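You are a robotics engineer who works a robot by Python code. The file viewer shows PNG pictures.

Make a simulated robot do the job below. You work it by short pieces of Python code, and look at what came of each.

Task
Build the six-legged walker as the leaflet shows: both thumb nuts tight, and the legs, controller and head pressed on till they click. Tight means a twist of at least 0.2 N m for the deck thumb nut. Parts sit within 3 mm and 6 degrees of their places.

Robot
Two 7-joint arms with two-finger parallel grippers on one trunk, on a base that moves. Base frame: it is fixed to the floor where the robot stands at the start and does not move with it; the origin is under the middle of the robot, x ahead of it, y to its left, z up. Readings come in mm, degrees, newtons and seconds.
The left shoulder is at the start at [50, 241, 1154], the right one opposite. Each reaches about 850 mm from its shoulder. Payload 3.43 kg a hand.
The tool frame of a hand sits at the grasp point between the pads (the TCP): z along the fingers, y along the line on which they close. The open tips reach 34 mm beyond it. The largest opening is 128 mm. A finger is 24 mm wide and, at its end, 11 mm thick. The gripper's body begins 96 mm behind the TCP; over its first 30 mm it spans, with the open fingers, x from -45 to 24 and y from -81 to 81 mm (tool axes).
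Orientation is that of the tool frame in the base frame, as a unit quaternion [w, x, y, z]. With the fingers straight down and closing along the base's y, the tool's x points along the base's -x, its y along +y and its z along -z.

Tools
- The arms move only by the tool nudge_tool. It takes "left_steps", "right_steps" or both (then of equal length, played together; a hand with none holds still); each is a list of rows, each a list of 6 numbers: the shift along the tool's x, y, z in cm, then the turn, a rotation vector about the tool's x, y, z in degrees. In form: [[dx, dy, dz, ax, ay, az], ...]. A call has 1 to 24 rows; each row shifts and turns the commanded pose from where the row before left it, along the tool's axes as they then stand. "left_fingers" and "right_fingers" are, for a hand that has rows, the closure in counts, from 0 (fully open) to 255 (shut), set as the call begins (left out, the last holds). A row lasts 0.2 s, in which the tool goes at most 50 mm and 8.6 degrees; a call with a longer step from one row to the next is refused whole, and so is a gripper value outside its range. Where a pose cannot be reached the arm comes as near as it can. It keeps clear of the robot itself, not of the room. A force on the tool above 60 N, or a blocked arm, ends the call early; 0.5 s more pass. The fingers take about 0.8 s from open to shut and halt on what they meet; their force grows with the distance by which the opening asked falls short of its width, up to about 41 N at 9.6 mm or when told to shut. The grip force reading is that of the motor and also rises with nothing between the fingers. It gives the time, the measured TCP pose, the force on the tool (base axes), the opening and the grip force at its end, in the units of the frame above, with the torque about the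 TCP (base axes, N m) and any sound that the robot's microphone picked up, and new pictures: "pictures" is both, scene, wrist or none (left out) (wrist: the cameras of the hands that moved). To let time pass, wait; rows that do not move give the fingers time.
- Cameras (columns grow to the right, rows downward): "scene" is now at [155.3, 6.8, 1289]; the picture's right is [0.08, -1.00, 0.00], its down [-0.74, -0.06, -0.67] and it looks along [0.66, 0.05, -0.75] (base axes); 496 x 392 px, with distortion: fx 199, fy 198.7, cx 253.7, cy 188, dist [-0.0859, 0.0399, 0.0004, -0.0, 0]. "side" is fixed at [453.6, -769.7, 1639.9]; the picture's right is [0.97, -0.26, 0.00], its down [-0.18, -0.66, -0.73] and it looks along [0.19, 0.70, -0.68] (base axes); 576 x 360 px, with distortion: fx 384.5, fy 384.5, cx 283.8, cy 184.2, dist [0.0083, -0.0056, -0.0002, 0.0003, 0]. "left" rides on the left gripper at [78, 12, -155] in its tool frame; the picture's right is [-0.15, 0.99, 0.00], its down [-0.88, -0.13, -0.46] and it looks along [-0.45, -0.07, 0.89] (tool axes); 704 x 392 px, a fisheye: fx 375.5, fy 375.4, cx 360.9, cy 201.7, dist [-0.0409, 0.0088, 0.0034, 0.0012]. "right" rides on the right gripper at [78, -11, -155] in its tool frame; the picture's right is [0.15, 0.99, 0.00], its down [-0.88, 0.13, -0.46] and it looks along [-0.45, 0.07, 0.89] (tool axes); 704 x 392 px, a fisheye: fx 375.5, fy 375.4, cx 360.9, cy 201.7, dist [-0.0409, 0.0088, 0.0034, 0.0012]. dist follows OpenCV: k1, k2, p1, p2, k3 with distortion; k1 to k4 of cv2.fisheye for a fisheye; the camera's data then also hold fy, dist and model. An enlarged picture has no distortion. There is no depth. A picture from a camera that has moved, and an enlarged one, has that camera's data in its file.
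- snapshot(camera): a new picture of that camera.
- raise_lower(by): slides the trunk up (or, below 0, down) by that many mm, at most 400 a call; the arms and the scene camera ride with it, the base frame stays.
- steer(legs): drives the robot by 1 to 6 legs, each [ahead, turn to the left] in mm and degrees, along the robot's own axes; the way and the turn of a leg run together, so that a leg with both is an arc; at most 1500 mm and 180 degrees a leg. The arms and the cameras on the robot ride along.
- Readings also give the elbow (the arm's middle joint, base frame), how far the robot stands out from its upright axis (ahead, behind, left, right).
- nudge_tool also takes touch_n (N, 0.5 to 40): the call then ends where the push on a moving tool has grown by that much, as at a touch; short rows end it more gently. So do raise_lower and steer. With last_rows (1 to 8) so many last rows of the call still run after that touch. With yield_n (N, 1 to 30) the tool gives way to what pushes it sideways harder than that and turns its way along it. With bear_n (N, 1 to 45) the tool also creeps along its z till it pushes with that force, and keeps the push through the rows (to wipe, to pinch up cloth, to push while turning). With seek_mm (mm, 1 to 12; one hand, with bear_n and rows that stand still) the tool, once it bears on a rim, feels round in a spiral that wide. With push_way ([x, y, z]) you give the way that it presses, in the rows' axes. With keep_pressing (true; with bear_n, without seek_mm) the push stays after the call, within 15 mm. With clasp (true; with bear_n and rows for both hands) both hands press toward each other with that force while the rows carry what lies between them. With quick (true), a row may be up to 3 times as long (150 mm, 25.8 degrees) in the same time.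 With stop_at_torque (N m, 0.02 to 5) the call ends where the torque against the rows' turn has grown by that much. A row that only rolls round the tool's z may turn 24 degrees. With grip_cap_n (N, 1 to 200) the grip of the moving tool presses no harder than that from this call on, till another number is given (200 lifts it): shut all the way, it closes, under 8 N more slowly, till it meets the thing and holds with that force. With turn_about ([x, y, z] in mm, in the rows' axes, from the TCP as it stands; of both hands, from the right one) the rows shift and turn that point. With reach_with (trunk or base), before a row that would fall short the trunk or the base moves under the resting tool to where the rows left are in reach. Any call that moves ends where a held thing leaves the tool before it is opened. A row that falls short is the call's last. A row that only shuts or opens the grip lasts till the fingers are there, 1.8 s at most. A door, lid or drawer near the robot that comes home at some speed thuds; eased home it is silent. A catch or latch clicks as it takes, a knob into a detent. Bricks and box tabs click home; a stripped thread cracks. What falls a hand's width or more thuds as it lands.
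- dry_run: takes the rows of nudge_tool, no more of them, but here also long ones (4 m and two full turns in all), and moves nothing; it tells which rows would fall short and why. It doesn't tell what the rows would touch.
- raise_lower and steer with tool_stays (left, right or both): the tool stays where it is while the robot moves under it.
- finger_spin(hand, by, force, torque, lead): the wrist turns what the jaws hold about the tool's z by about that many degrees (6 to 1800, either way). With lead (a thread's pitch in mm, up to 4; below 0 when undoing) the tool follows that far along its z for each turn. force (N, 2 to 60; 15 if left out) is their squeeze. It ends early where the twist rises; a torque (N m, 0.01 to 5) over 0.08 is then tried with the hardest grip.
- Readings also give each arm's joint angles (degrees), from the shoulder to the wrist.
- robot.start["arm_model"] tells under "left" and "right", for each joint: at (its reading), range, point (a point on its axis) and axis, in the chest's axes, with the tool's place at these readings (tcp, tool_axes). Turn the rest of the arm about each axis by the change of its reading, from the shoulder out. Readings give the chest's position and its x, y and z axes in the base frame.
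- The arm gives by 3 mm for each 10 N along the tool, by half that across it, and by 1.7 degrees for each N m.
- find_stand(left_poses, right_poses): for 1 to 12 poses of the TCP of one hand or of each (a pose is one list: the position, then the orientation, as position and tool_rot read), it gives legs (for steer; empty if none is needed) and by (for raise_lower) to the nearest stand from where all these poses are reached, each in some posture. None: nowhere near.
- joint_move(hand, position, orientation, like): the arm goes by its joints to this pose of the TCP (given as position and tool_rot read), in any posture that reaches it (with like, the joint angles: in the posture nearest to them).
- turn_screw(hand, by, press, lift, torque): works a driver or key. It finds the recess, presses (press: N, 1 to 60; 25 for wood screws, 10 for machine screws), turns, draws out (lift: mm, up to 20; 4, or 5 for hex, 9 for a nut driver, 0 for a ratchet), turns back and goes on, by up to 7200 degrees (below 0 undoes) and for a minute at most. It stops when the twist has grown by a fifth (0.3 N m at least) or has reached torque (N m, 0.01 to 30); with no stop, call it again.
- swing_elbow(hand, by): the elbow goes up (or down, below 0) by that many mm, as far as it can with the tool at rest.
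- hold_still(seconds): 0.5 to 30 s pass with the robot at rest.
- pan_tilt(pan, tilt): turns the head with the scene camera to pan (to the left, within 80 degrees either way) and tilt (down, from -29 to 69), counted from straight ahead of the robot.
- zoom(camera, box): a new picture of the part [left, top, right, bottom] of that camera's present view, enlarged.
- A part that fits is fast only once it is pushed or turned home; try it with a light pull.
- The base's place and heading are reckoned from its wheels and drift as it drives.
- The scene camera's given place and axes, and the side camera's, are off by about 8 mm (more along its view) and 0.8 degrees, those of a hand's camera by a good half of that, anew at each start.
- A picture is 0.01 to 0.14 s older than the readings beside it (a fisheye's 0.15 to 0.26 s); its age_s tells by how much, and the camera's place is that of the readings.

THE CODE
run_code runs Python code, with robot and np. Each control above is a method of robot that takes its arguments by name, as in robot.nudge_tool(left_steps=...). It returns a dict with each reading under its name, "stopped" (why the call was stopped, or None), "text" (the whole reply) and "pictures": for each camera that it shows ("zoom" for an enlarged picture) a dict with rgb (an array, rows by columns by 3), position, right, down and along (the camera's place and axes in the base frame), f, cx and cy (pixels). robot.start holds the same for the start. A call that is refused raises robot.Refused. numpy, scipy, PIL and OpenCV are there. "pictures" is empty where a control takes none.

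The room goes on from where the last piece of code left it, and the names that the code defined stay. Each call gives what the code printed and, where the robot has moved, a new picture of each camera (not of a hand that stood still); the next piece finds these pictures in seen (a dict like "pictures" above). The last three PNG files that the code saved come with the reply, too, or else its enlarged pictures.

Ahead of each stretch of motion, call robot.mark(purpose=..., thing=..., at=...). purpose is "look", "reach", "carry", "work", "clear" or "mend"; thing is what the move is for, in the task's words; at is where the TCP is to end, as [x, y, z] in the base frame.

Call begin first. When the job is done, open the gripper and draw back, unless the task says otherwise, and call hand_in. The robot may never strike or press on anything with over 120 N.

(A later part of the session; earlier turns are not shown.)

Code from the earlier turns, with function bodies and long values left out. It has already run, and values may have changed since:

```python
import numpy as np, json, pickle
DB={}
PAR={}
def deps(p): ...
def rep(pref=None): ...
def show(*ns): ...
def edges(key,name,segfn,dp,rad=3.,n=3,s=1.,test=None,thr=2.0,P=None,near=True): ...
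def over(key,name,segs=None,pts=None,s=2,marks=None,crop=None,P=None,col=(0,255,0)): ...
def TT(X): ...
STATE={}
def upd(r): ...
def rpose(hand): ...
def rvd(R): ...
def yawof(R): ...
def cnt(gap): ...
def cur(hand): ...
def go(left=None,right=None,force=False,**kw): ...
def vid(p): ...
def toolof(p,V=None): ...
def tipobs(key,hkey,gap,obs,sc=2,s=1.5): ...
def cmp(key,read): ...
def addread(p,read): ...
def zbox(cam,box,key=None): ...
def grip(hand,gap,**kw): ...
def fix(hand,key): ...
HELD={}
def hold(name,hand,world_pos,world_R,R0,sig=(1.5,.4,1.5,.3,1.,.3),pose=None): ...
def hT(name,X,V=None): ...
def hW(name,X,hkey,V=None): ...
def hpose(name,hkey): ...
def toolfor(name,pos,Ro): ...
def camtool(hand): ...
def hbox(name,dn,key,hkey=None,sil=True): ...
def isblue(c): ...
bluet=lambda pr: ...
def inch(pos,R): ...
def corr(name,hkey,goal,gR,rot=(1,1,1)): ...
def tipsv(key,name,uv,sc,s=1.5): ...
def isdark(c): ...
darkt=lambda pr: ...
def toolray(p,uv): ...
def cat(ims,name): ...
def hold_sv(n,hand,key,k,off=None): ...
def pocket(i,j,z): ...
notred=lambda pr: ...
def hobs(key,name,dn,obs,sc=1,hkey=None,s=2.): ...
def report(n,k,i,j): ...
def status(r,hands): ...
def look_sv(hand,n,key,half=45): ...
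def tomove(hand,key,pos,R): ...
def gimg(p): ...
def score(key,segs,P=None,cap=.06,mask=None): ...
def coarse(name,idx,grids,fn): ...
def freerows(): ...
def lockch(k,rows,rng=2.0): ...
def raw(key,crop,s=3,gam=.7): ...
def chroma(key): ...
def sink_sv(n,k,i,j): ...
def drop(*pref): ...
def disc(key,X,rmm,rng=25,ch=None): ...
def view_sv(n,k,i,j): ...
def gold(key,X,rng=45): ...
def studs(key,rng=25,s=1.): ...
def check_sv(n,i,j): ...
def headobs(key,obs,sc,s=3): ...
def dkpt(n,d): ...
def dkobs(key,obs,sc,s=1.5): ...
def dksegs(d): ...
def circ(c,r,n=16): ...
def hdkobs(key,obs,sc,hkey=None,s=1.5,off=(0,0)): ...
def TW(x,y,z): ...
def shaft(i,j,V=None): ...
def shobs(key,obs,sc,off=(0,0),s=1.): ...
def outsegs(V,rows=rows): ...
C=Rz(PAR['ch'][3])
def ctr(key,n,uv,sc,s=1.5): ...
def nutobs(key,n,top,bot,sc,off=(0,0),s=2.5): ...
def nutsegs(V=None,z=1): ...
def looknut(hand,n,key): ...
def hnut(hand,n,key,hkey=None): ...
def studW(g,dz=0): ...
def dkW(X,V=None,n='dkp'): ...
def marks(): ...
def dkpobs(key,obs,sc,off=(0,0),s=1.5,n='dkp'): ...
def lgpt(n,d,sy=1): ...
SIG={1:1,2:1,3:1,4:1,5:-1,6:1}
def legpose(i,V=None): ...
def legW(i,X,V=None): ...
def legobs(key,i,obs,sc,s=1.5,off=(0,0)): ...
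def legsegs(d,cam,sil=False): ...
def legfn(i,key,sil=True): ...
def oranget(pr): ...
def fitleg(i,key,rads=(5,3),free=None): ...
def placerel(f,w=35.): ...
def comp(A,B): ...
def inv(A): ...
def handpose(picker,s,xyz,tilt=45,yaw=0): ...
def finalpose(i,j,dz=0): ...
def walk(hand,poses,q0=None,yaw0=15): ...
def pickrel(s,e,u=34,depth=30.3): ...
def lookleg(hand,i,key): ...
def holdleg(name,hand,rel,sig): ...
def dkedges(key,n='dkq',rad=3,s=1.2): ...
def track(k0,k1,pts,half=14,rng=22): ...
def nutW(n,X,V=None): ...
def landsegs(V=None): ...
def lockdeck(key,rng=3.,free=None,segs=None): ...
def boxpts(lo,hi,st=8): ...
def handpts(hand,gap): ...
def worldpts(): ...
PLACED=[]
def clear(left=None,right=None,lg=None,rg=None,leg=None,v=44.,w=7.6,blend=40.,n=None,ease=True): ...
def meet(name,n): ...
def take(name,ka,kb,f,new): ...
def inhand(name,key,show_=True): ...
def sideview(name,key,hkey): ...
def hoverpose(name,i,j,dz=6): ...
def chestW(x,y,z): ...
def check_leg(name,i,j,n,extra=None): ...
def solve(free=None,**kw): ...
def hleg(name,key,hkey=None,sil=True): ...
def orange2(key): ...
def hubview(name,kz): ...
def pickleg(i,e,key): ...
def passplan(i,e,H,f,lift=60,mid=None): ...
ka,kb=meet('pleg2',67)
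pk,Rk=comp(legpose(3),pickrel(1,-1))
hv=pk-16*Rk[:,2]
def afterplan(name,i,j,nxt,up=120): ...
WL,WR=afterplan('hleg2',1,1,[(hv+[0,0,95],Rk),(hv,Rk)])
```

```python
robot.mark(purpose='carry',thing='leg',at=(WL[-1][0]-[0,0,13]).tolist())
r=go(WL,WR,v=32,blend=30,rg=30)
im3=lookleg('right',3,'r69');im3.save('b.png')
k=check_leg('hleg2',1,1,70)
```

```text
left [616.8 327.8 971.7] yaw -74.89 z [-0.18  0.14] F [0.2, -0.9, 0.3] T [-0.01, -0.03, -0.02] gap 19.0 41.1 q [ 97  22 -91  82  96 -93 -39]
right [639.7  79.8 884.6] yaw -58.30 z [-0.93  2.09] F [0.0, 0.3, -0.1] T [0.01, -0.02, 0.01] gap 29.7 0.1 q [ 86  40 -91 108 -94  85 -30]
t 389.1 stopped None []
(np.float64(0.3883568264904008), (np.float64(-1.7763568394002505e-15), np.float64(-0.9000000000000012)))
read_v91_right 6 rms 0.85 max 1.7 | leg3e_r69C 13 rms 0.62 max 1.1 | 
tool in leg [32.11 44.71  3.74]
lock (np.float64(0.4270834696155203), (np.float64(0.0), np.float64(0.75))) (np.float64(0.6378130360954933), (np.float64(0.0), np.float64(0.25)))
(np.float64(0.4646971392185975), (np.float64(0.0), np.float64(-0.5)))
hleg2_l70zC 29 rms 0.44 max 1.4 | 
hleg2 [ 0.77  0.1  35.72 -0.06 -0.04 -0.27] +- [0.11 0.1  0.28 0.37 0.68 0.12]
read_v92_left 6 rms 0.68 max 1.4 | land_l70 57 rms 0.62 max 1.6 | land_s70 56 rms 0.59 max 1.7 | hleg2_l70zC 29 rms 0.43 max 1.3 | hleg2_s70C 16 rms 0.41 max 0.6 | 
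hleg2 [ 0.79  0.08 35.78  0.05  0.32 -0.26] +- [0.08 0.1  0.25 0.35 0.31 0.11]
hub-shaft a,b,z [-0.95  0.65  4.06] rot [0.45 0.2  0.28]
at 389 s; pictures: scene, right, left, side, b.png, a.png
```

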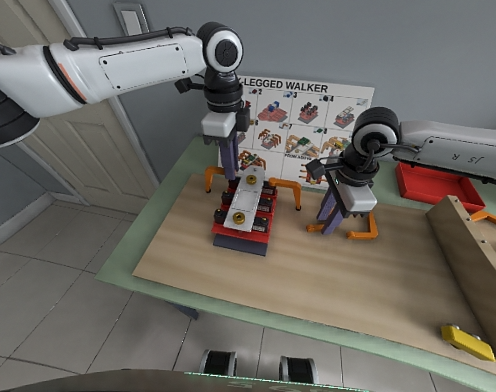

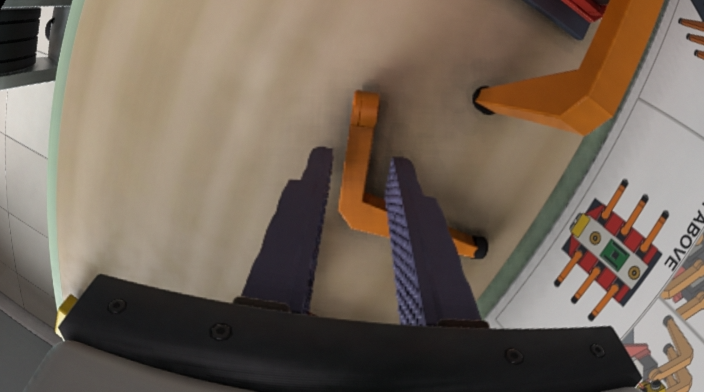

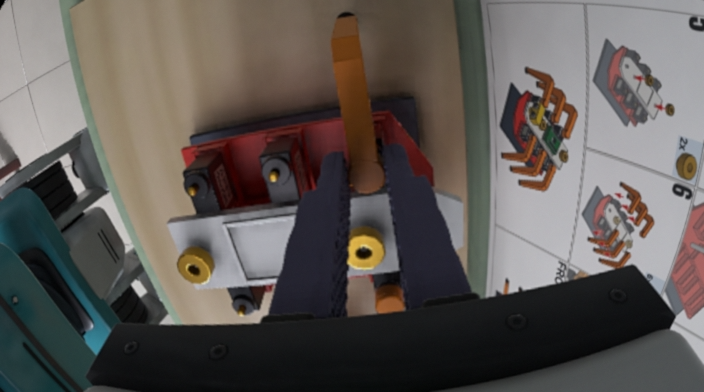

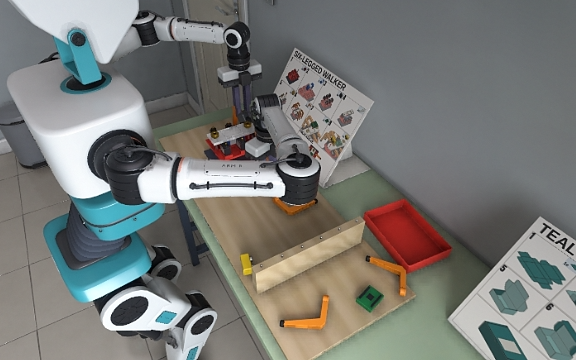

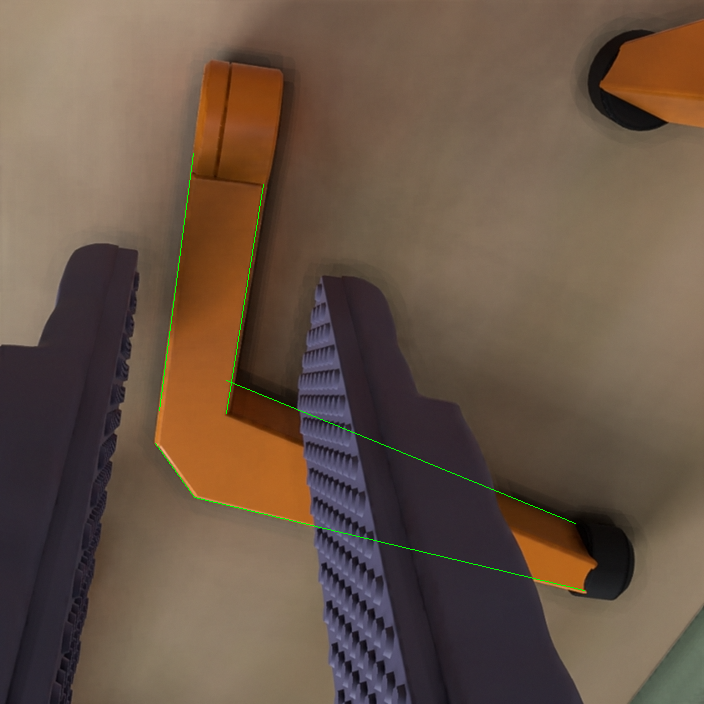

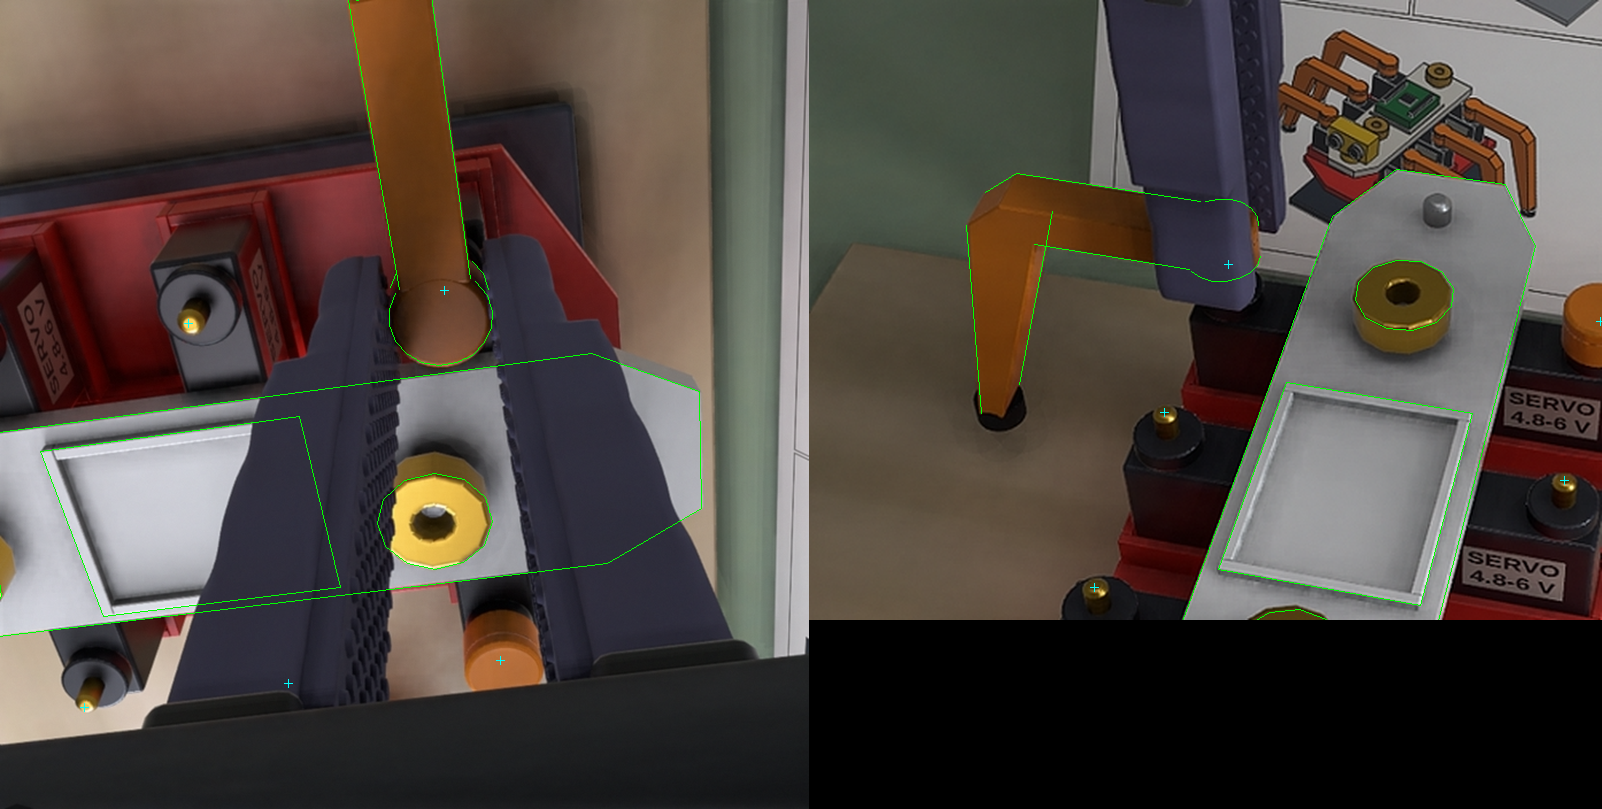

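```python
def pressleg(name,k,i,j,bias=(0,0)):
    hand=HELD[name][0];p1,R1=corr(name,k,shaft(i,j)+C@np.array([bias[0],bias[1],1.2]),finalpose(i,j)[1])
    robot.mark(purpose='work',thing='leg',at=(p1-[0,0,8.5]).tolist())
    go(**{hand:[(p1,R1)]},n=2,pictures='none');z0=p1[2]
    r=robot.nudge_tool(**{hand+'_steps':[[0.]*6]*3},bear_n=20,seek_mm=2.5,pictures='none');upd(r);status(r,[hand])
    print('sank',z0-rpose(hand)[0][2]);return 'snap' in r['text']
def tug(hand,n=5,d=.16):
    z0=rpose(hand)[0][2]
    r=robot.nudge_tool(**{hand+'_steps':[[0,0,-d,0,0,0]]*n},touch_n=4,pictures='none');upd(r);status(r,[hand]);print('rose',rpose(hand)[0][2]-z0);return r
ok=pressleg('hleg2',k,1,1)
k=check_leg('hleg2',1,1,71)
```

```text
left [617.6 328.2 969.6] yaw -75.37 z [ 0.13 -0.39] F [-0.1, 0.2, 0.4] T [-0.02, -0.03, 0.0] gap 19.0 41.3 q [ 96  22 -91  81  96 -92 -40]
t 389.9 stopped None []
left [617.9 327.8 960.6] yaw -75.46 z [ 0.13 -0.39] F [-2.1, -0.8, 1.3] T [0.01, 0.06, 0.01] gap 19.0 41.0 q [ 96  22 -91  82  95 -92 -40]
t 391.9 stopped stopped in row 3 (left hand): it sank and bears again, or is held from two sides; the commanded pose is now the measured one ['the left tool went since the first touch: [0.0, -0.2, -0.8]', 'heard: snap']
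sank 8.246894719906436
lock (np.float64(0.41303899714132447), (np.float64(0.25), np.float64(0.25))) (np.float64(0.6396286538090048), (np.float64(0.0), np.float64(0.25)))
(np.float64(0.5080877062448577), (np.float64(0.0), np.float64(0.0)))
hleg2_l71zC 26 rms 0.54 max 1.4 | 
hleg2 [ 0.8   0.03 35.68  0.14  0.45 -0.21] +- [0.12 0.1  0.28 0.37 0.69 0.12]
read_v94_left 6 rms 0.80 max 1.2 | land_l71 52 rms 0.60 max 1.6 | land_s71 57 rms 0.55 max 1.7 | hleg2_l71zC 26 rms 0.55 max 1.3 | hleg2_s71C 16 rms 0.36 max 0.7 | 
hleg2 [ 0.75  0.02 35.81  0.21  0.25 -0.24] +- [0.08 0.1  0.25 0.35 0.32 0.11]
hub-shaft a,b,z [ 0.58  0.06 -7.59] rot [-0.2   0.23 -0.25]
at 392 s; pictures: scene, left, side, a.png
```

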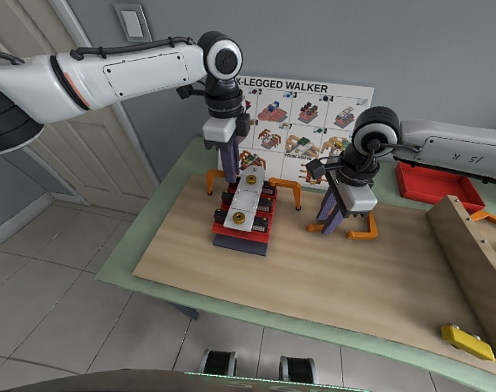

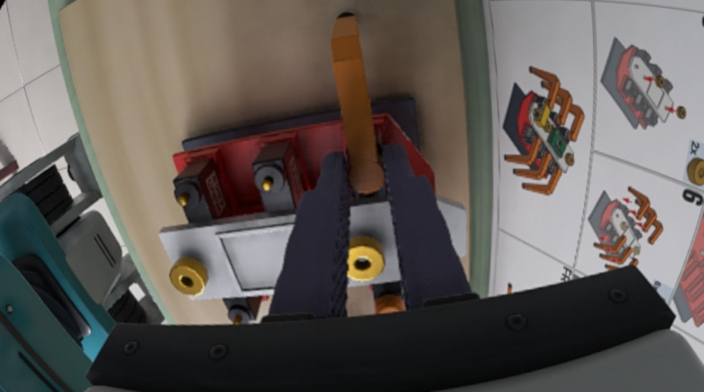

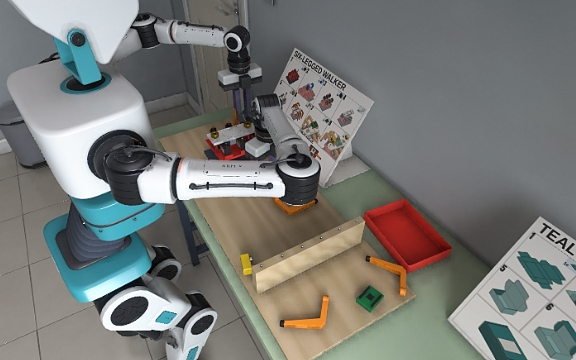

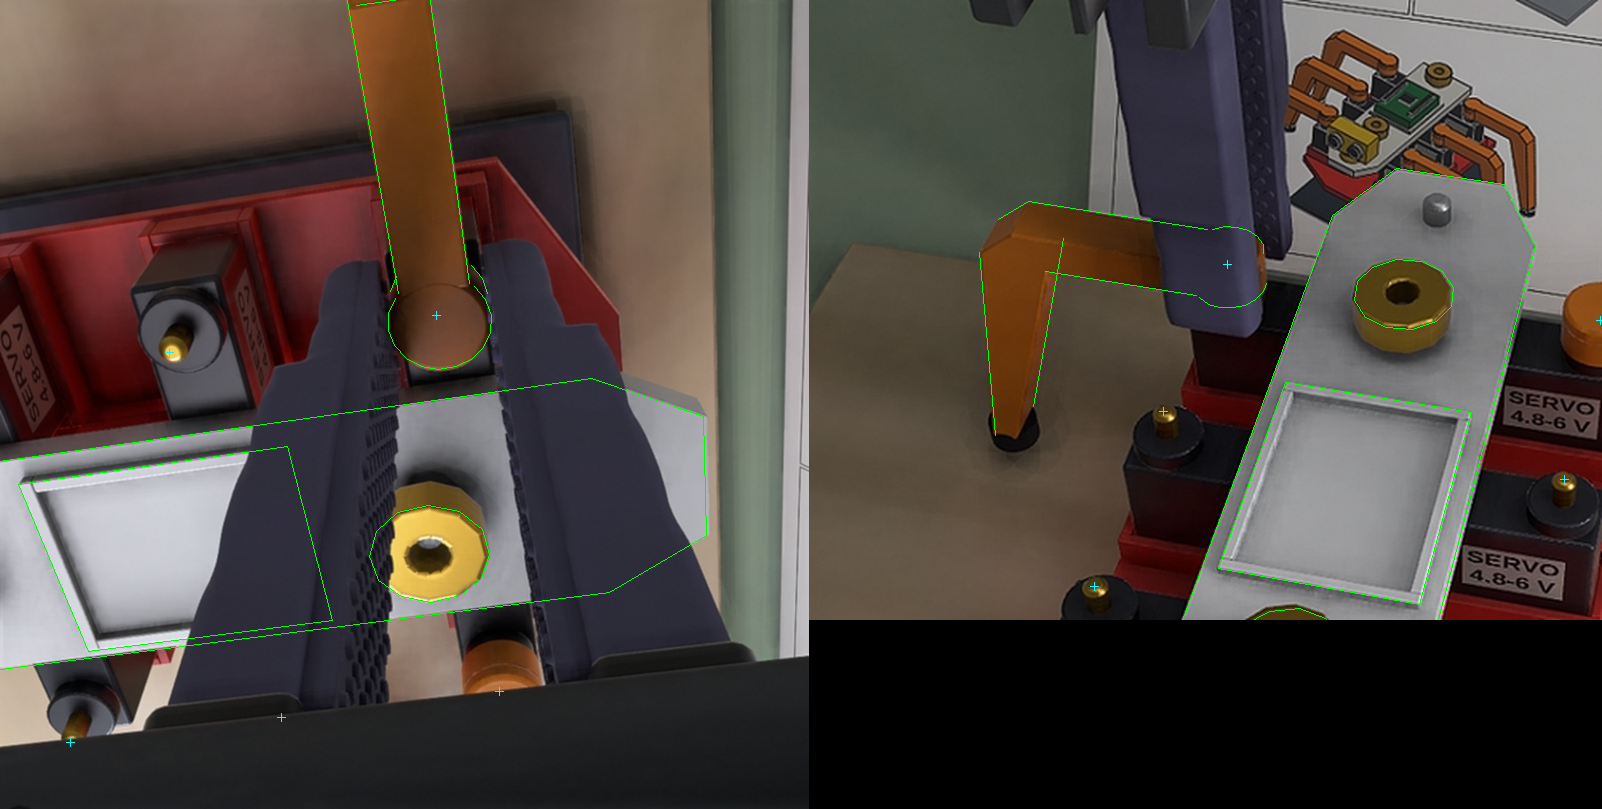

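```python
r=tug('left');assert r['stopped']
robot.mark(purpose='clear',thing='leg',at=(cur('left')[0]+[0,0,45]).tolist())
grip('left',29,pictures='none');PLACED.append((1,1))
pickleg(3,-1,'r69')
H3=handpose('right',1,[410,-10,1060],45,0)
def passplan(i,e,H,f,lift=60,mid=None,lup=50,lmid=None):
    p0,R0=cur('right');pl,Rl=cur('left');hr=comp(H,pickrel(SIG[i],e));tl=comp(H,placerel(f,36));pre=(tl[0]-45*tl[1][:,2],tl[1])
    return [(p0+[0,0,lift],R0)]+(mid or [])+[hr],[(pl+[0,0,lup],Rl)]+(lmid or [])+[pre]
WR,WL=passplan(3,-1,H3,1,100);print(WR[-1][0],WL[-1][0])
clear(WL,WR,leg='pleg3',v=32,blend=30,lg=36);go(WL,WR,v=32,blend=30,dry=True)
```

```text
left [617.9 327.8 960.6] yaw -75.62 z [ 0.13 -0.39] F [-0.7, -0.3, -0.3] T [0.01, 0.03, -0.02] gap 19.0 41.4 q [ 95  22 -91  82  95 -92 -40]
t 393.1 stopped stopped in row 4 (left hand): the force on the tool changed by as much as was asked; the commanded pose now lies on the row's line, as far along as the tool got []
rose 0.0
left [618.6 327.6 961.1] yaw -75.46 z [ 0.13 -0.39] F [-1.2, -0.1, 0.3] T [0.0, 0.0, 0.0] gap 29.0 0.0 q [ 95  22 -90  82  95 -92 -40]
t 393.9 stopped None []
right [638.   76.9 869.6] yaw -58.30 z [-0.93  2.09] F [0.8, 0.6, 0.3] T [0.01, 0.01, -0.05] gap 29.7 0.1 q [ 84  40 -92 108 -95  84 -30]
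t 395.0 stopped None []
right [638.1  76.9 869.6] yaw -58.30 z [-0.93  2.09] F [0.4, -0.2, -0.4] T [-0.05, 0.02, -0.02] gap 11.8 40.7 q [ 84  40 -92 108 -95  84 -30]
t 395.8 stopped None []
[ 540.67  165.43 1085.74] [ 541.76  247.21 1117.28]
hands [93, 93, 90, 83, 76, 68, 60, 54, 54, 58, 66, 69, 60, 53, 47, 43, 34, 27, 25]
L-world [2, 18, 38, 45, 51, 56, 62, 67, 72, 77, 83, 90, 96, 103, 110, 117, 124, 130, 132]
R-world [48, 50, 52, 54, 53, 53, 56, 62, 66, 69, 73, 78, 85, 91, 97, 97, 96, 96, 97]
board [7, 31, 62, 92, 101, 103, 105, 108, 111, 114, 118, 122, 127, 133, 139, 146, 154, 161, 163]
19 rows every row is in reach
left sim [100.3   49.25 -78.42 110.02 123.76 -65.31  61.7 ] 0.0015124034041938215
right sim [104.07  50.05 -87.15 119.08 -58.36  55.38  65.78] 0.0013424183884419528
at 396 s; pictures: scene, right, left, side
```

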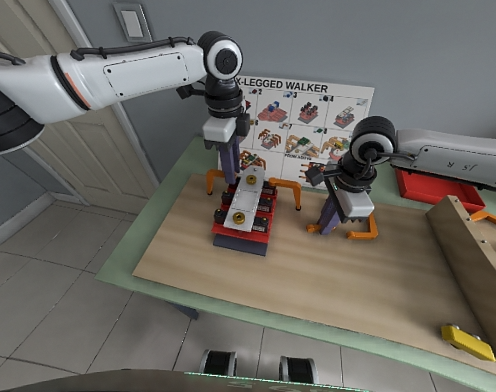

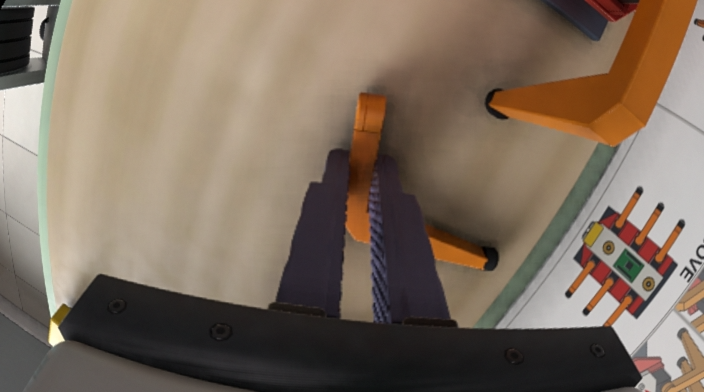

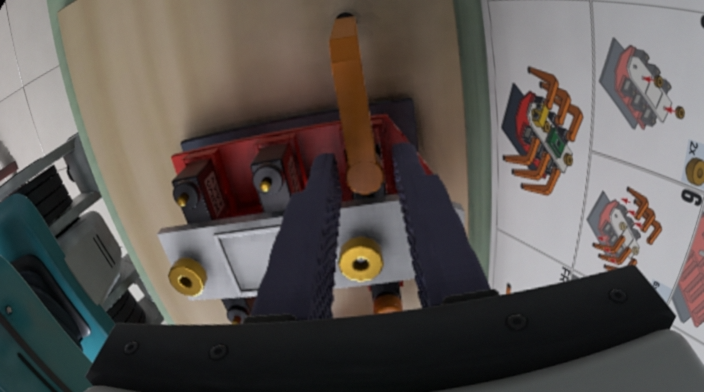

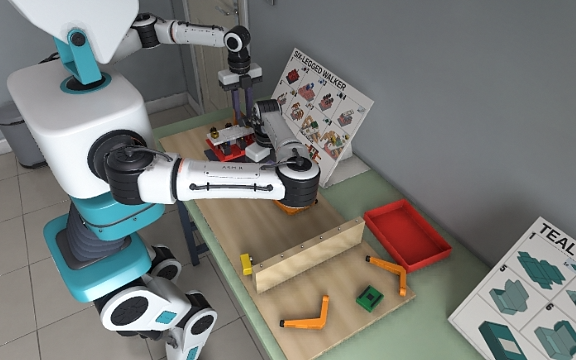

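```python
robot.mark(purpose='carry',thing='leg',at=WR[-1][0].tolist())
r=go(WL,WR,v=32,blend=30,lg=36)
ka,kb=meet('pleg3',72)
```

```text
left [ 541.4  247.7 1116.6] yaw 23.96 z [ 16.37 -36.82] F [0.5, -0.2, 0.4] T [-0.02, 0.01, 0.02] gap 36.1 0.0 q [100  49 -78 110 123 -66  62]
right [ 540.7  163.8 1086.5] yaw -156.24 z [-16.38  37.22] F [-0.5, 0.2, 0.0] T [-0.01, 0.0, -0.01] gap 11.8 41.2 q [ 96  50 -77 119 -63  60  69]
t 400.0 stopped None []
(np.float64(0.5007329217293193), (np.float64(-1.2000000000000006), np.float64(1.1999999999999993)))
read_v96_right 6 rms 0.41 max 0.6 | read_v97_left 6 rms 0.79 max 1.7 | pleg3_r72aC 27 rms 1.22 max 2.2 | pleg3_l72bC 24 rms 0.51 max 1.7 | pleg3_s72mC 24 rms 0.70 max 1.6 | 
pleg3 [34.53  6.13 29.56  1.05 -0.63  0.11] +- [0.33 0.07 0.47 0.25 0.29 0.22]
taker in leg [-0.73 -4.13 81.28] axis [-0.    0.02 -1.  ] x [ 1.   -0.01 -0.  ]
at 400 s; pictures: scene, right, left, side, a.png
```

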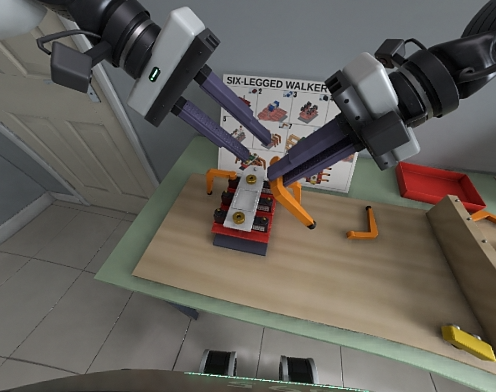

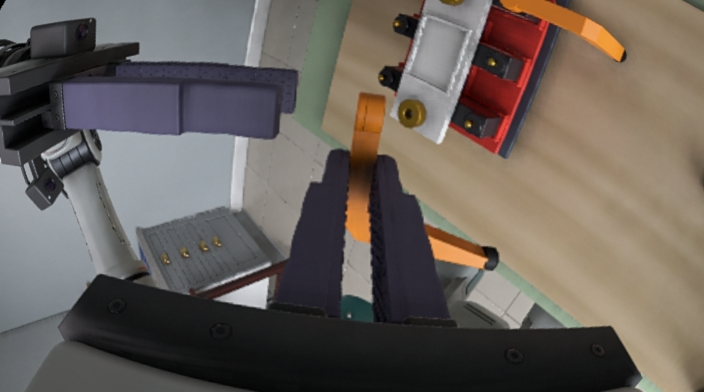

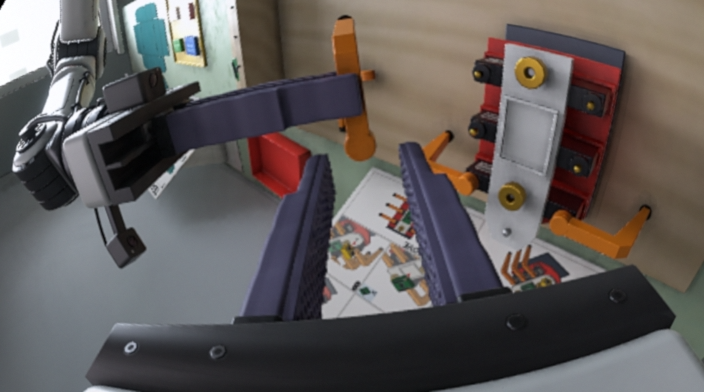

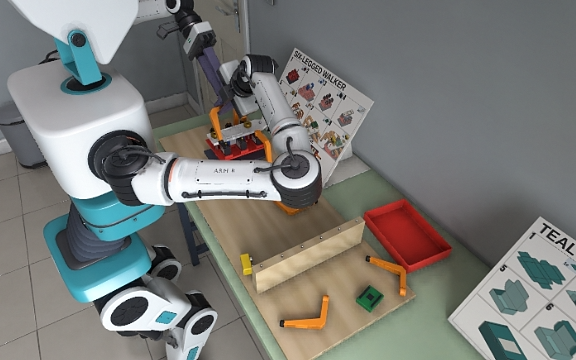

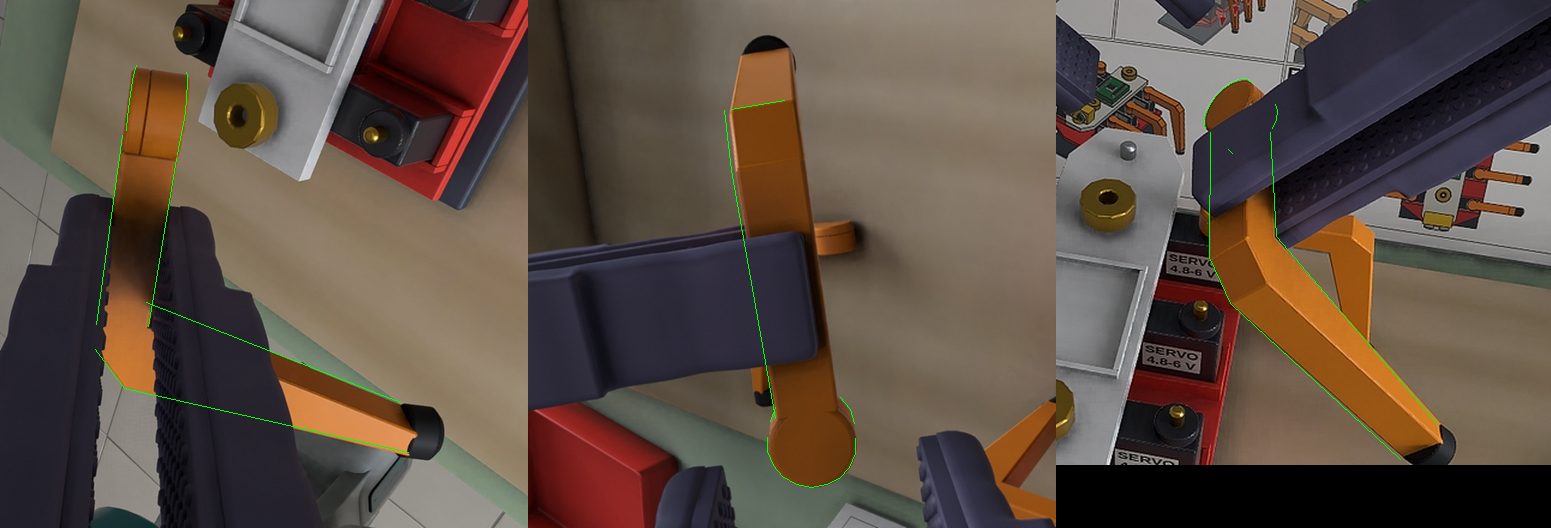

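```python
take('pleg3',ka,kb,1,'hleg3')
cat([inhand('hleg3','l73z')],'a.png')
pk,Rk=comp(legpose(4),pickrel(1,-1));hv=pk-16*Rk[:,2]
WL,WR=afterplan('hleg3',0,1,[(hv+[0,0,95],Rk),(hv,Rk)])
print(WL[-1][0],yawof(WL[-1][1]))
clear(WL,WR,leg='hleg3',v=32,blend=30);go(WL,WR,v=32,blend=30,dry=True)
```

```text
left [ 555.   216.3 1086.3] yaw 23.71 z [ 15.71 -36.73] F [0.4, 0.1, 0.8] T [0.01, -0.01, 0.01] gap 36.1 0.1 q [ 99  44 -82 111 119 -60  65]
t 401.4 stopped None []
left [ 554.8  216.  1086.5] yaw 24.21 z [ 16.06 -36.59] F [-0.2, -0.4, 0.7] T [-0.03, -0.01, 0.02] gap 18.6 40.9 q [ 99  44 -82 111 119 -60  66]
t 402.1 stopped None []
holder F [-0.9, 0.8, -1.6]
right [ 540.7  164.  1086.2] yaw -155.89 z [-16.59  37.12] F [-0.7, -0.1, -1.2] T [-0.01, -0.04, 0.02] gap 35.7 0.2 q [ 96  50 -77 119 -63  60  68]
t 402.9 stopped None []
left [ 554.8  216.4 1086.1] yaw 24.11 z [ 16.02 -36.61] F [-0.2, -0.2, -0.1] T [-0.02, 0.02, 0.02] gap 18.6 41.4 q [ 99  44 -82 111 119 -60  66]
t None stopped None ['']
(np.float64(0.531659282651878), (np.float64(-0.5), np.float64(1.5)))
hleg3_l73zC 31 rms 0.73 max 1.7 | 
hleg3 [-1.61 -0.06 37.7  -0.01 -1.37  1.1 ] +- [0.39 0.12 0.84 0.44 0.91 0.11]
[565.09 314.73 974.74] -73.85107808654806
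hands [7, 24, 51, 62, 71, 85, 102, 123, 140, 139, 140, 143, 150, 162, 176, 188, 191, 191, 191, 191, 191]
L-world [89, 75, 63, 53, 39, 25, 20, 16, 14, 17, 23, 28, 37, 49, 63, 53, 41, 38, 29, 13, 5]
R-world [118, 137, 157, 156, 150, 141, 134, 129, 126, 125, 125, 128, 132, 138, 145, 154, 160, 157, 148, 130, 124]
board [155, 147, 141, 137, 133, 129, 127, 125, 124, 124, 124, 126, 128, 132, 131, 122, 108, 79, 49, 27, 20]
21 rows every row is in reach
left sim [ 106.     26.84 -100.74   96.09  103.17  -86.44  -30.16] 0.003370107473962246
right sim [ 90.54  58.27 -97.24 114.44 -91.4   81.54 -35.64] 0.0010033474010788677
at 403 s; pictures: scene, right, left, side, a.png
```

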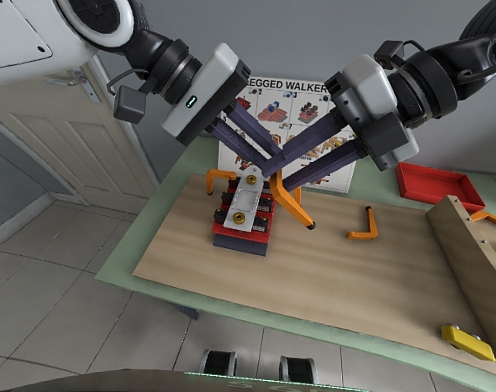

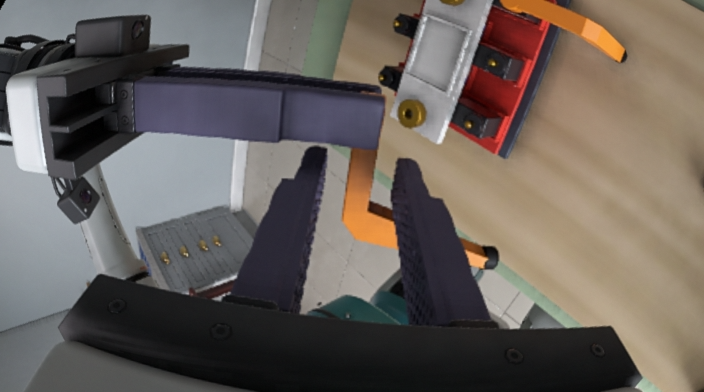

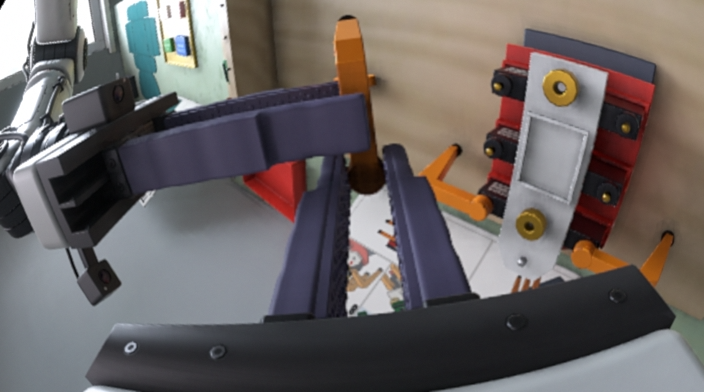

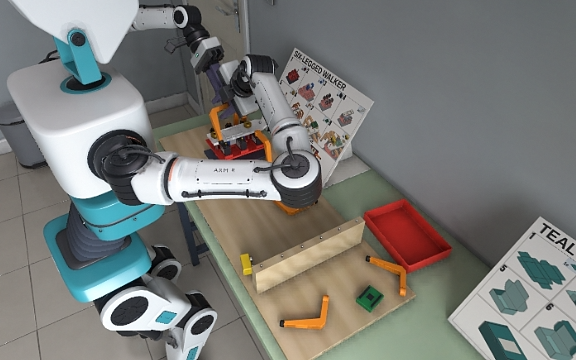

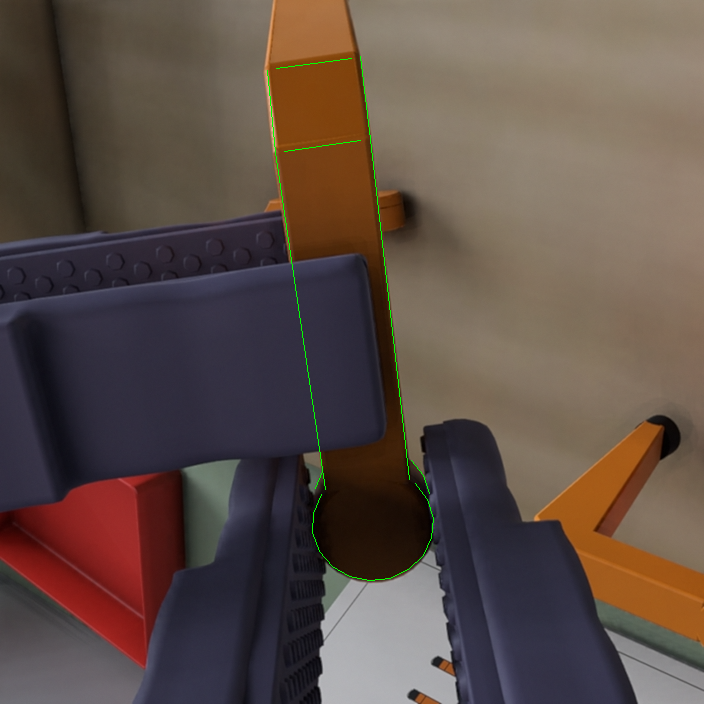

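```python
WL,WR=afterplan('hleg3',0,1,[(hv+[0,0,95],Rk),(hv,Rk)],up=130)
clear(WL,WR,leg='hleg3',v=32,blend=30)
robot.mark(purpose='carry',thing='leg',at=(WL[-1][0]-[0,0,13]).tolist())
r=go(WL,WR,v=32,blend=30,rg=30)
lookleg('right',4,'r74').save('b.png')
k=check_leg('hleg3',0,1,75)
```

```text
hands [7, 24, 51, 61, 71, 85, 103, 124, 140, 139, 141, 145, 153, 164, 178, 189, 192, 191, 191, 191, 191]
L-world [88, 75, 63, 54, 40, 27, 23, 20, 19, 24, 30, 36, 46, 58, 67, 56, 41, 38, 30, 13, 5]
R-world [118, 137, 157, 156, 150, 141, 134, 129, 126, 125, 125, 128, 132, 138, 145, 154, 160, 157, 148, 130, 124]
board [155, 147, 142, 138, 135, 132, 130, 129, 129, 130, 131, 133, 137, 139, 131, 122, 108, 79, 49, 27, 20]
left [565.1 314.3 975.9] yaw -73.99 z [-0.41  1.74] F [-0.1, 0.3, 0.5] T [0.02, 0.0, 0.03] gap 18.6 41.1 q [102  27 -95  96  99 -91 -29]
right [659.3 -22.3 886. ] yaw -65.15 z [-1.03  2.43] F [0.0, 0.2, 0.0] T [0.05, -0.03, 0.01] gap 29.8 0.0 q [ 80  59 -85 115 -95  87 -35]
t 407.4 stopped None []
(np.float64(0.4653099698899292), (np.float64(0.5999999999999979), np.float64(2.099999999999997)))
read_v100_right 6 rms 1.81 max 3.2 | leg4e_r74C 12 rms 0.66 max 1.9 | 
tool in leg [34.5  47.36  7.66]
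lock (np.float64(0.4059010262310417), (np.float64(1.25), np.float64(2.5))) (np.float64(0.8506833938002821), (np.float64(0.0), np.float64(0.25)))
(np.float64(0.4566148504082454), (np.float64(-0.25), np.float64(0.0)))
hleg3_l75zC 37 rms 0.58 max 1.7 | 
hleg3 [-1.78 -0.16 37.42  0.18 -0.92  0.97] +- [0.26 0.1  0.49 0.36 0.64 0.09]
read_v101_left 6 rms 2.40 max 3.8 | land_l75 50 rms 0.74 max 1.8 | land_s75 81 rms 0.75 max 2.0 | hleg3_l75zC 37 rms 0.59 max 1.7 | hleg3_s75C 11 rms 1.46 max 2.5 | 
hleg3 [-1.44 -0.13 36.92  0.26 -0.95  0.95] +- [0.17 0.1  0.34 0.36 0.44 0.09]
hub-shaft a,b,z [ 0.71 -1.29  8.83] rot [0.58 0.14 0.1 ]
at 407 s; pictures: scene, right, left, side, b.png, a.png
```

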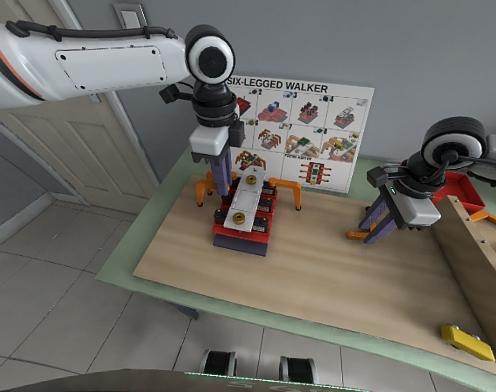

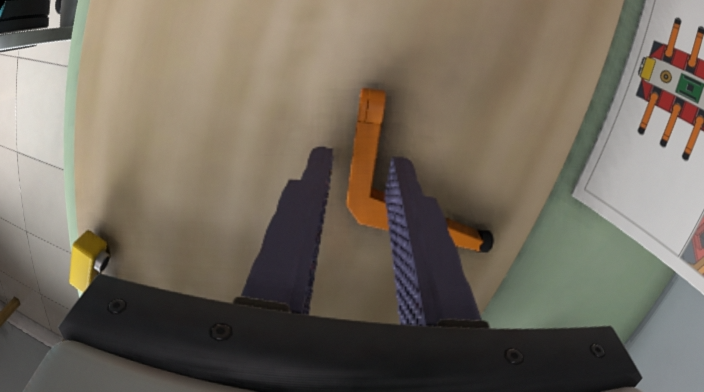

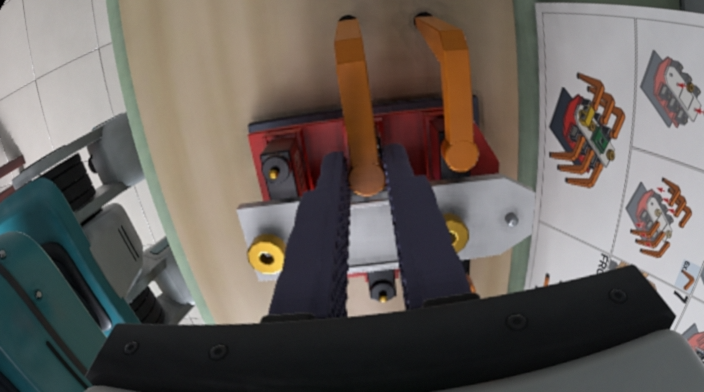

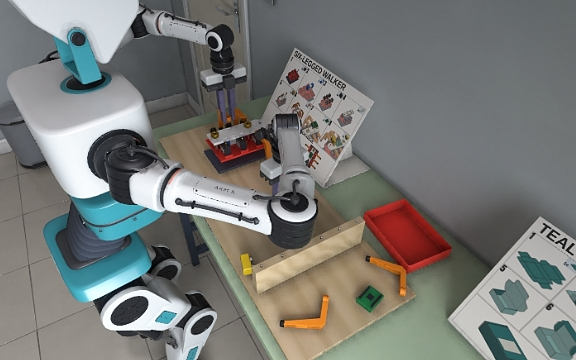

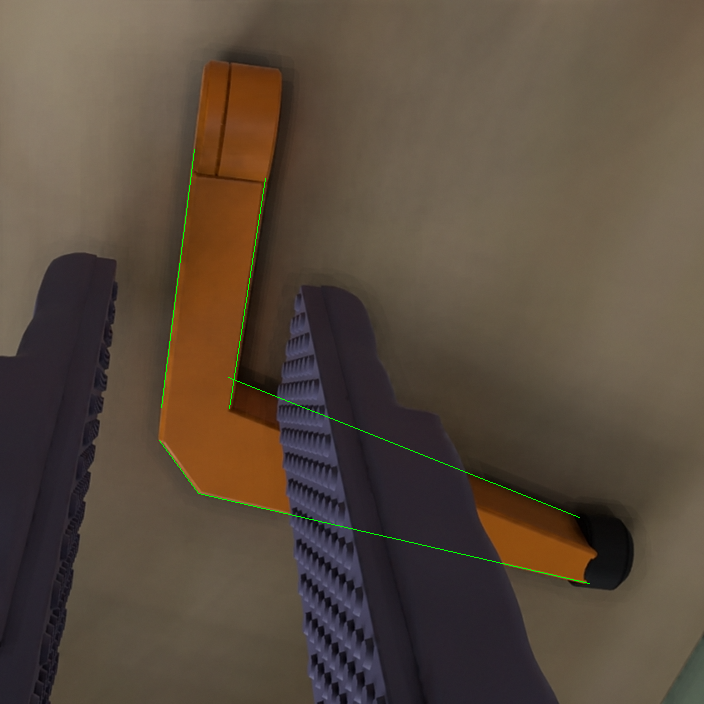

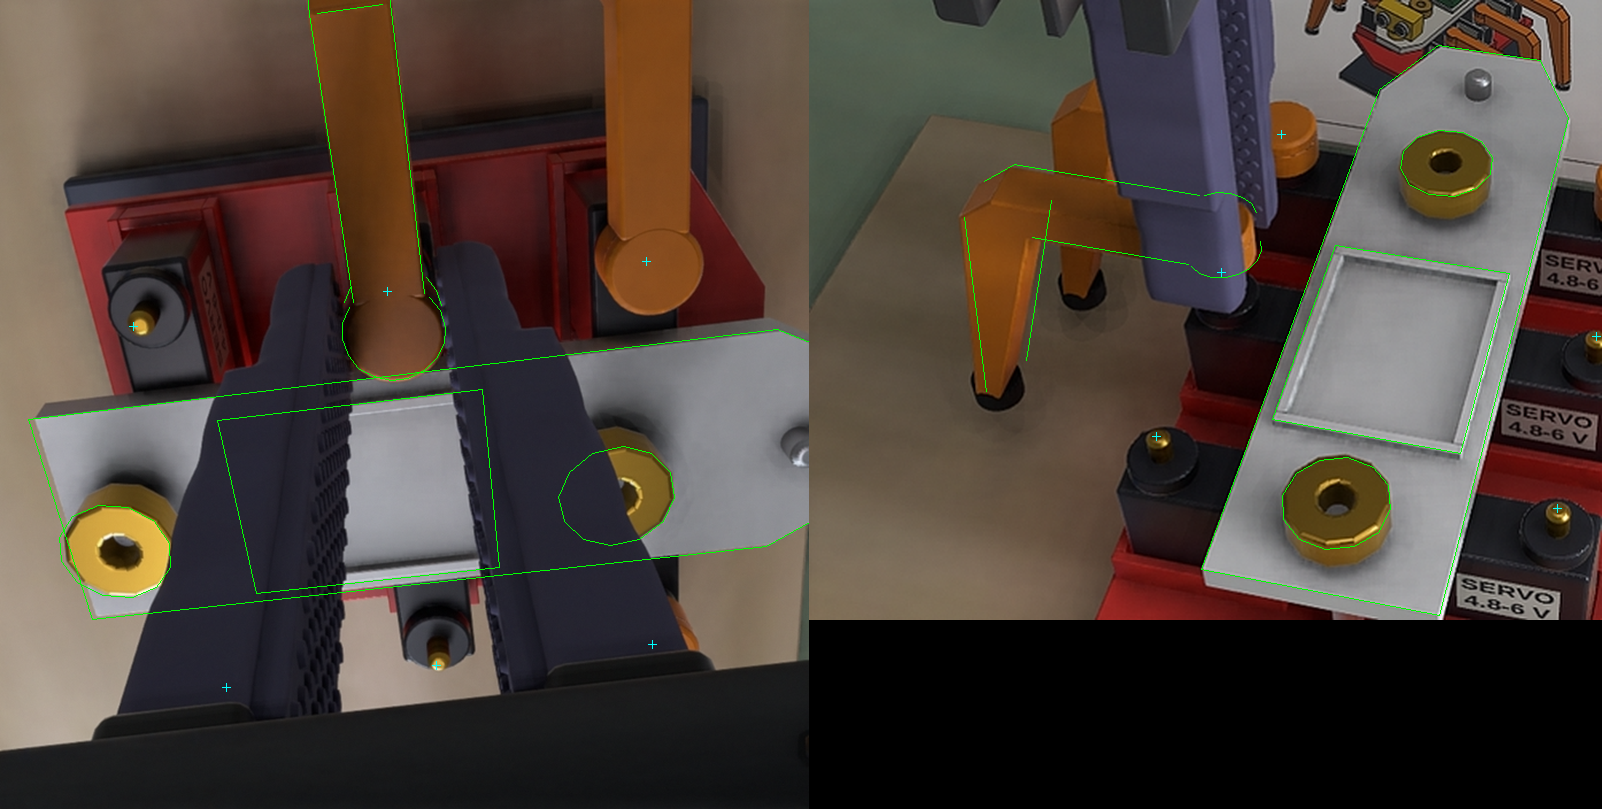

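```python
def refit(name,i,j,n,rng=2.):
    hand=HELD[name][0];k='%s%d'%(hand[0],n);ks='s%d'%n;vs=deps(DB[ks])[1];v=DB[k]['_v'];c=shaft(i,j)
    drop(name+'_'+ks);print(lockdeck(k,rng));cs=chroma(ks);dp=[name,'lgd','mt_'+hand]+deps(DB[k])
    for rad in(6,4,3): edges(cs,name,hleg(name,ks,k),dp,rad=rad,n=4,s=1.2,thr=3,test=orange2(ks));solve([name,v,vs])
    rep(['land_'+k,'land_'+ks,name,'read_'+v]);show(name);o,Ro=hpose(name,k);G=finalpose(i,j)[1];print('hub-shaft a,b,z',C.T@(o-c),'rot',C.T@rvd(Ro@G.T))
    SH=[shaft(a,b) for a in(-1,0,1) for b in(-1,1)]
    cat([over(k,None,np.r_[landsegs(),hleg(name,k,k,False)(PAR)],s=1.15,pts=SH),over(ks,None,np.r_[landsegs(),hleg(name,ks,k)(PAR)],s=1.6,pts=SH)],'a.png')
    return k
k=refit('hleg3',0,1,75)
```

```text
(np.float64(0.46874564015447784), (np.float64(-0.5), np.float64(0.25)))
read_v101_left 6 rms 2.74 max 5.4 | land_l75 58 rms 0.79 max 1.9 | land_s75 81 rms 0.77 max 2.1 | hleg3_l75zC 37 rms 0.56 max 1.6 | hleg3_s75C 17 rms 1.18 max 2.5 | 
hleg3 [-1.68 -0.24 37.68  0.67  0.15  0.97] +- [0.17 0.09 0.34 0.34 0.33 0.09]
hub-shaft a,b,z [ 0.18 -0.97  8.89] rot [1.65 0.61 0.08]
at 407 s; pictures: a.png
```

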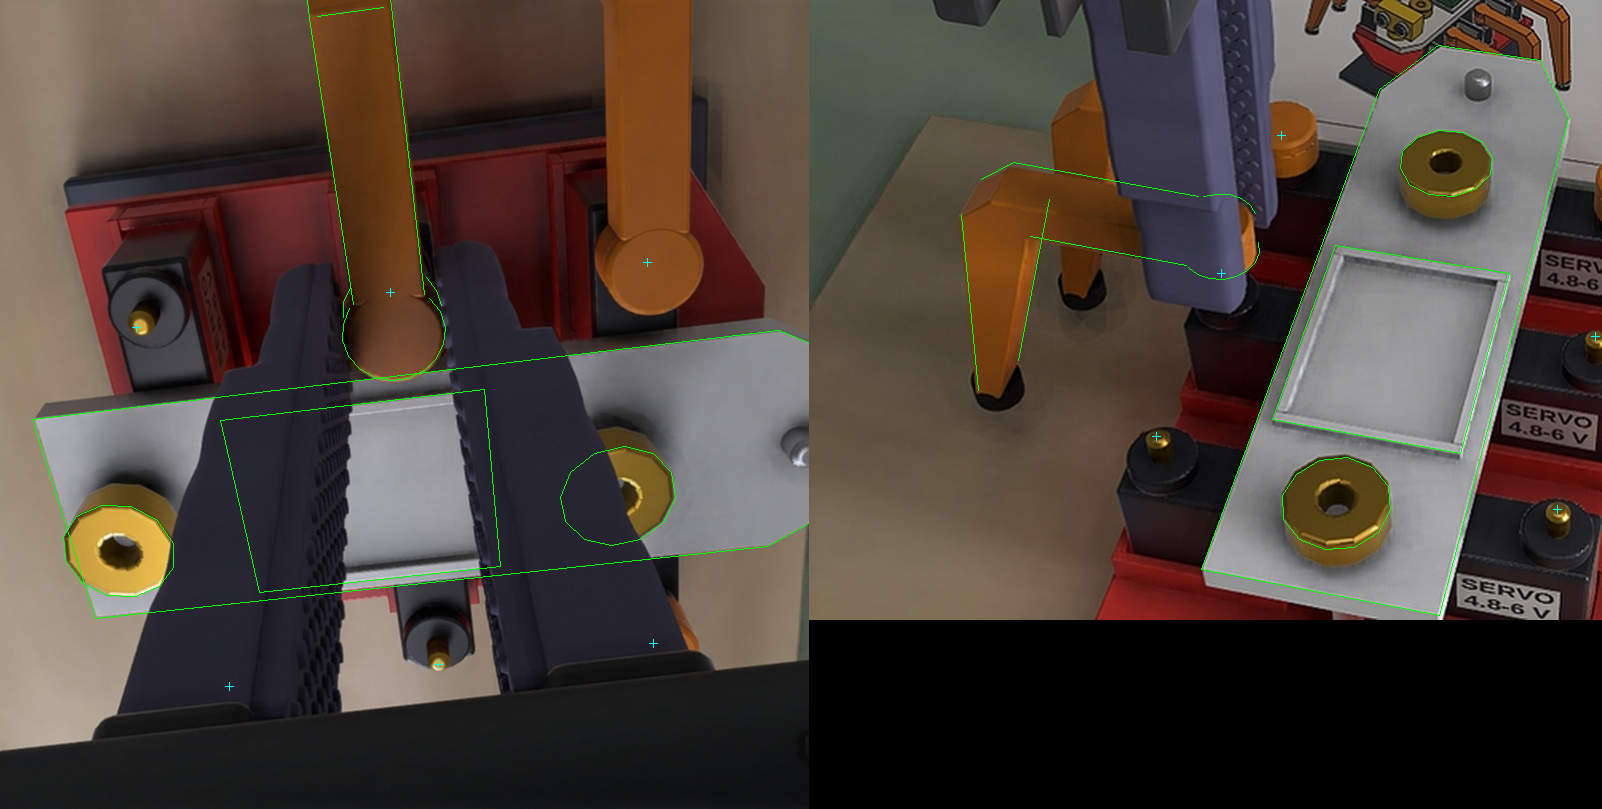

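```python
print(PAR[DB[k]['_v']],DB[k]['read'][0],toolof(DB[k])[0],STATE['chest position'])
p1,R1=corr('hleg3',k,shaft(0,1)+C@np.array([.3,-.3,5.3]),finalpose(0,1)[1],rot=(.5,.5,1))
print(p1-cur('left')[0])
go(left=[(p1,R1)],n=2,pictures='none')
k=check_leg('hleg3',0,1,76)
```

```text
[-0.03  1.61 -2.2  -0.1  -0.07 -0.02] [565.1 314.3 975.9] [565.63 313.85 978.62] [185.6, 38.4, 1157.4]
[-0.39  1.15 -3.61]
left [564.7 314.6 973.4] yaw -73.90 z [0.02 0.99] F [-0.4, -0.4, -0.6] T [0.02, 0.01, -0.02] gap 18.6 40.6 q [101  28 -95  97  99 -90 -29]
t 408.2 stopped None []
lock (np.float64(0.5019002140743899), (np.float64(1.0), np.float64(-0.25))) (np.float64(0.8507482549499902), (np.float64(0.25), np.float64(0.25)))
(np.float64(0.5076087292582324), (np.float64(-0.5), np.float64(0.0)))
hleg3_l76zC 36 rms 0.56 max 2.1 | 
hleg3 [-2.33 -0.13 37.52  0.59  0.31  0.91] +- [0.26 0.1  0.49 0.36 0.64 0.09]
read_v103_left 6 rms 0.86 max 1.4 | land_l76 59 rms 0.68 max 1.8 | land_s76 81 rms 0.72 max 2.0 | hleg3_l76zC 36 rms 0.60 max 2.5 | hleg3_s76C 18 rms 0.68 max 1.4 | 
hleg3 [-1.95 -0.12 36.93  0.7   0.3   0.91] +- [0.17 0.09 0.34 0.34 0.32 0.09]
hub-shaft a,b,z [ 0.55 -0.49  4.01] rot [1.18 0.36 0.18]
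at 408 s; pictures: scene, left, side, a.png
```

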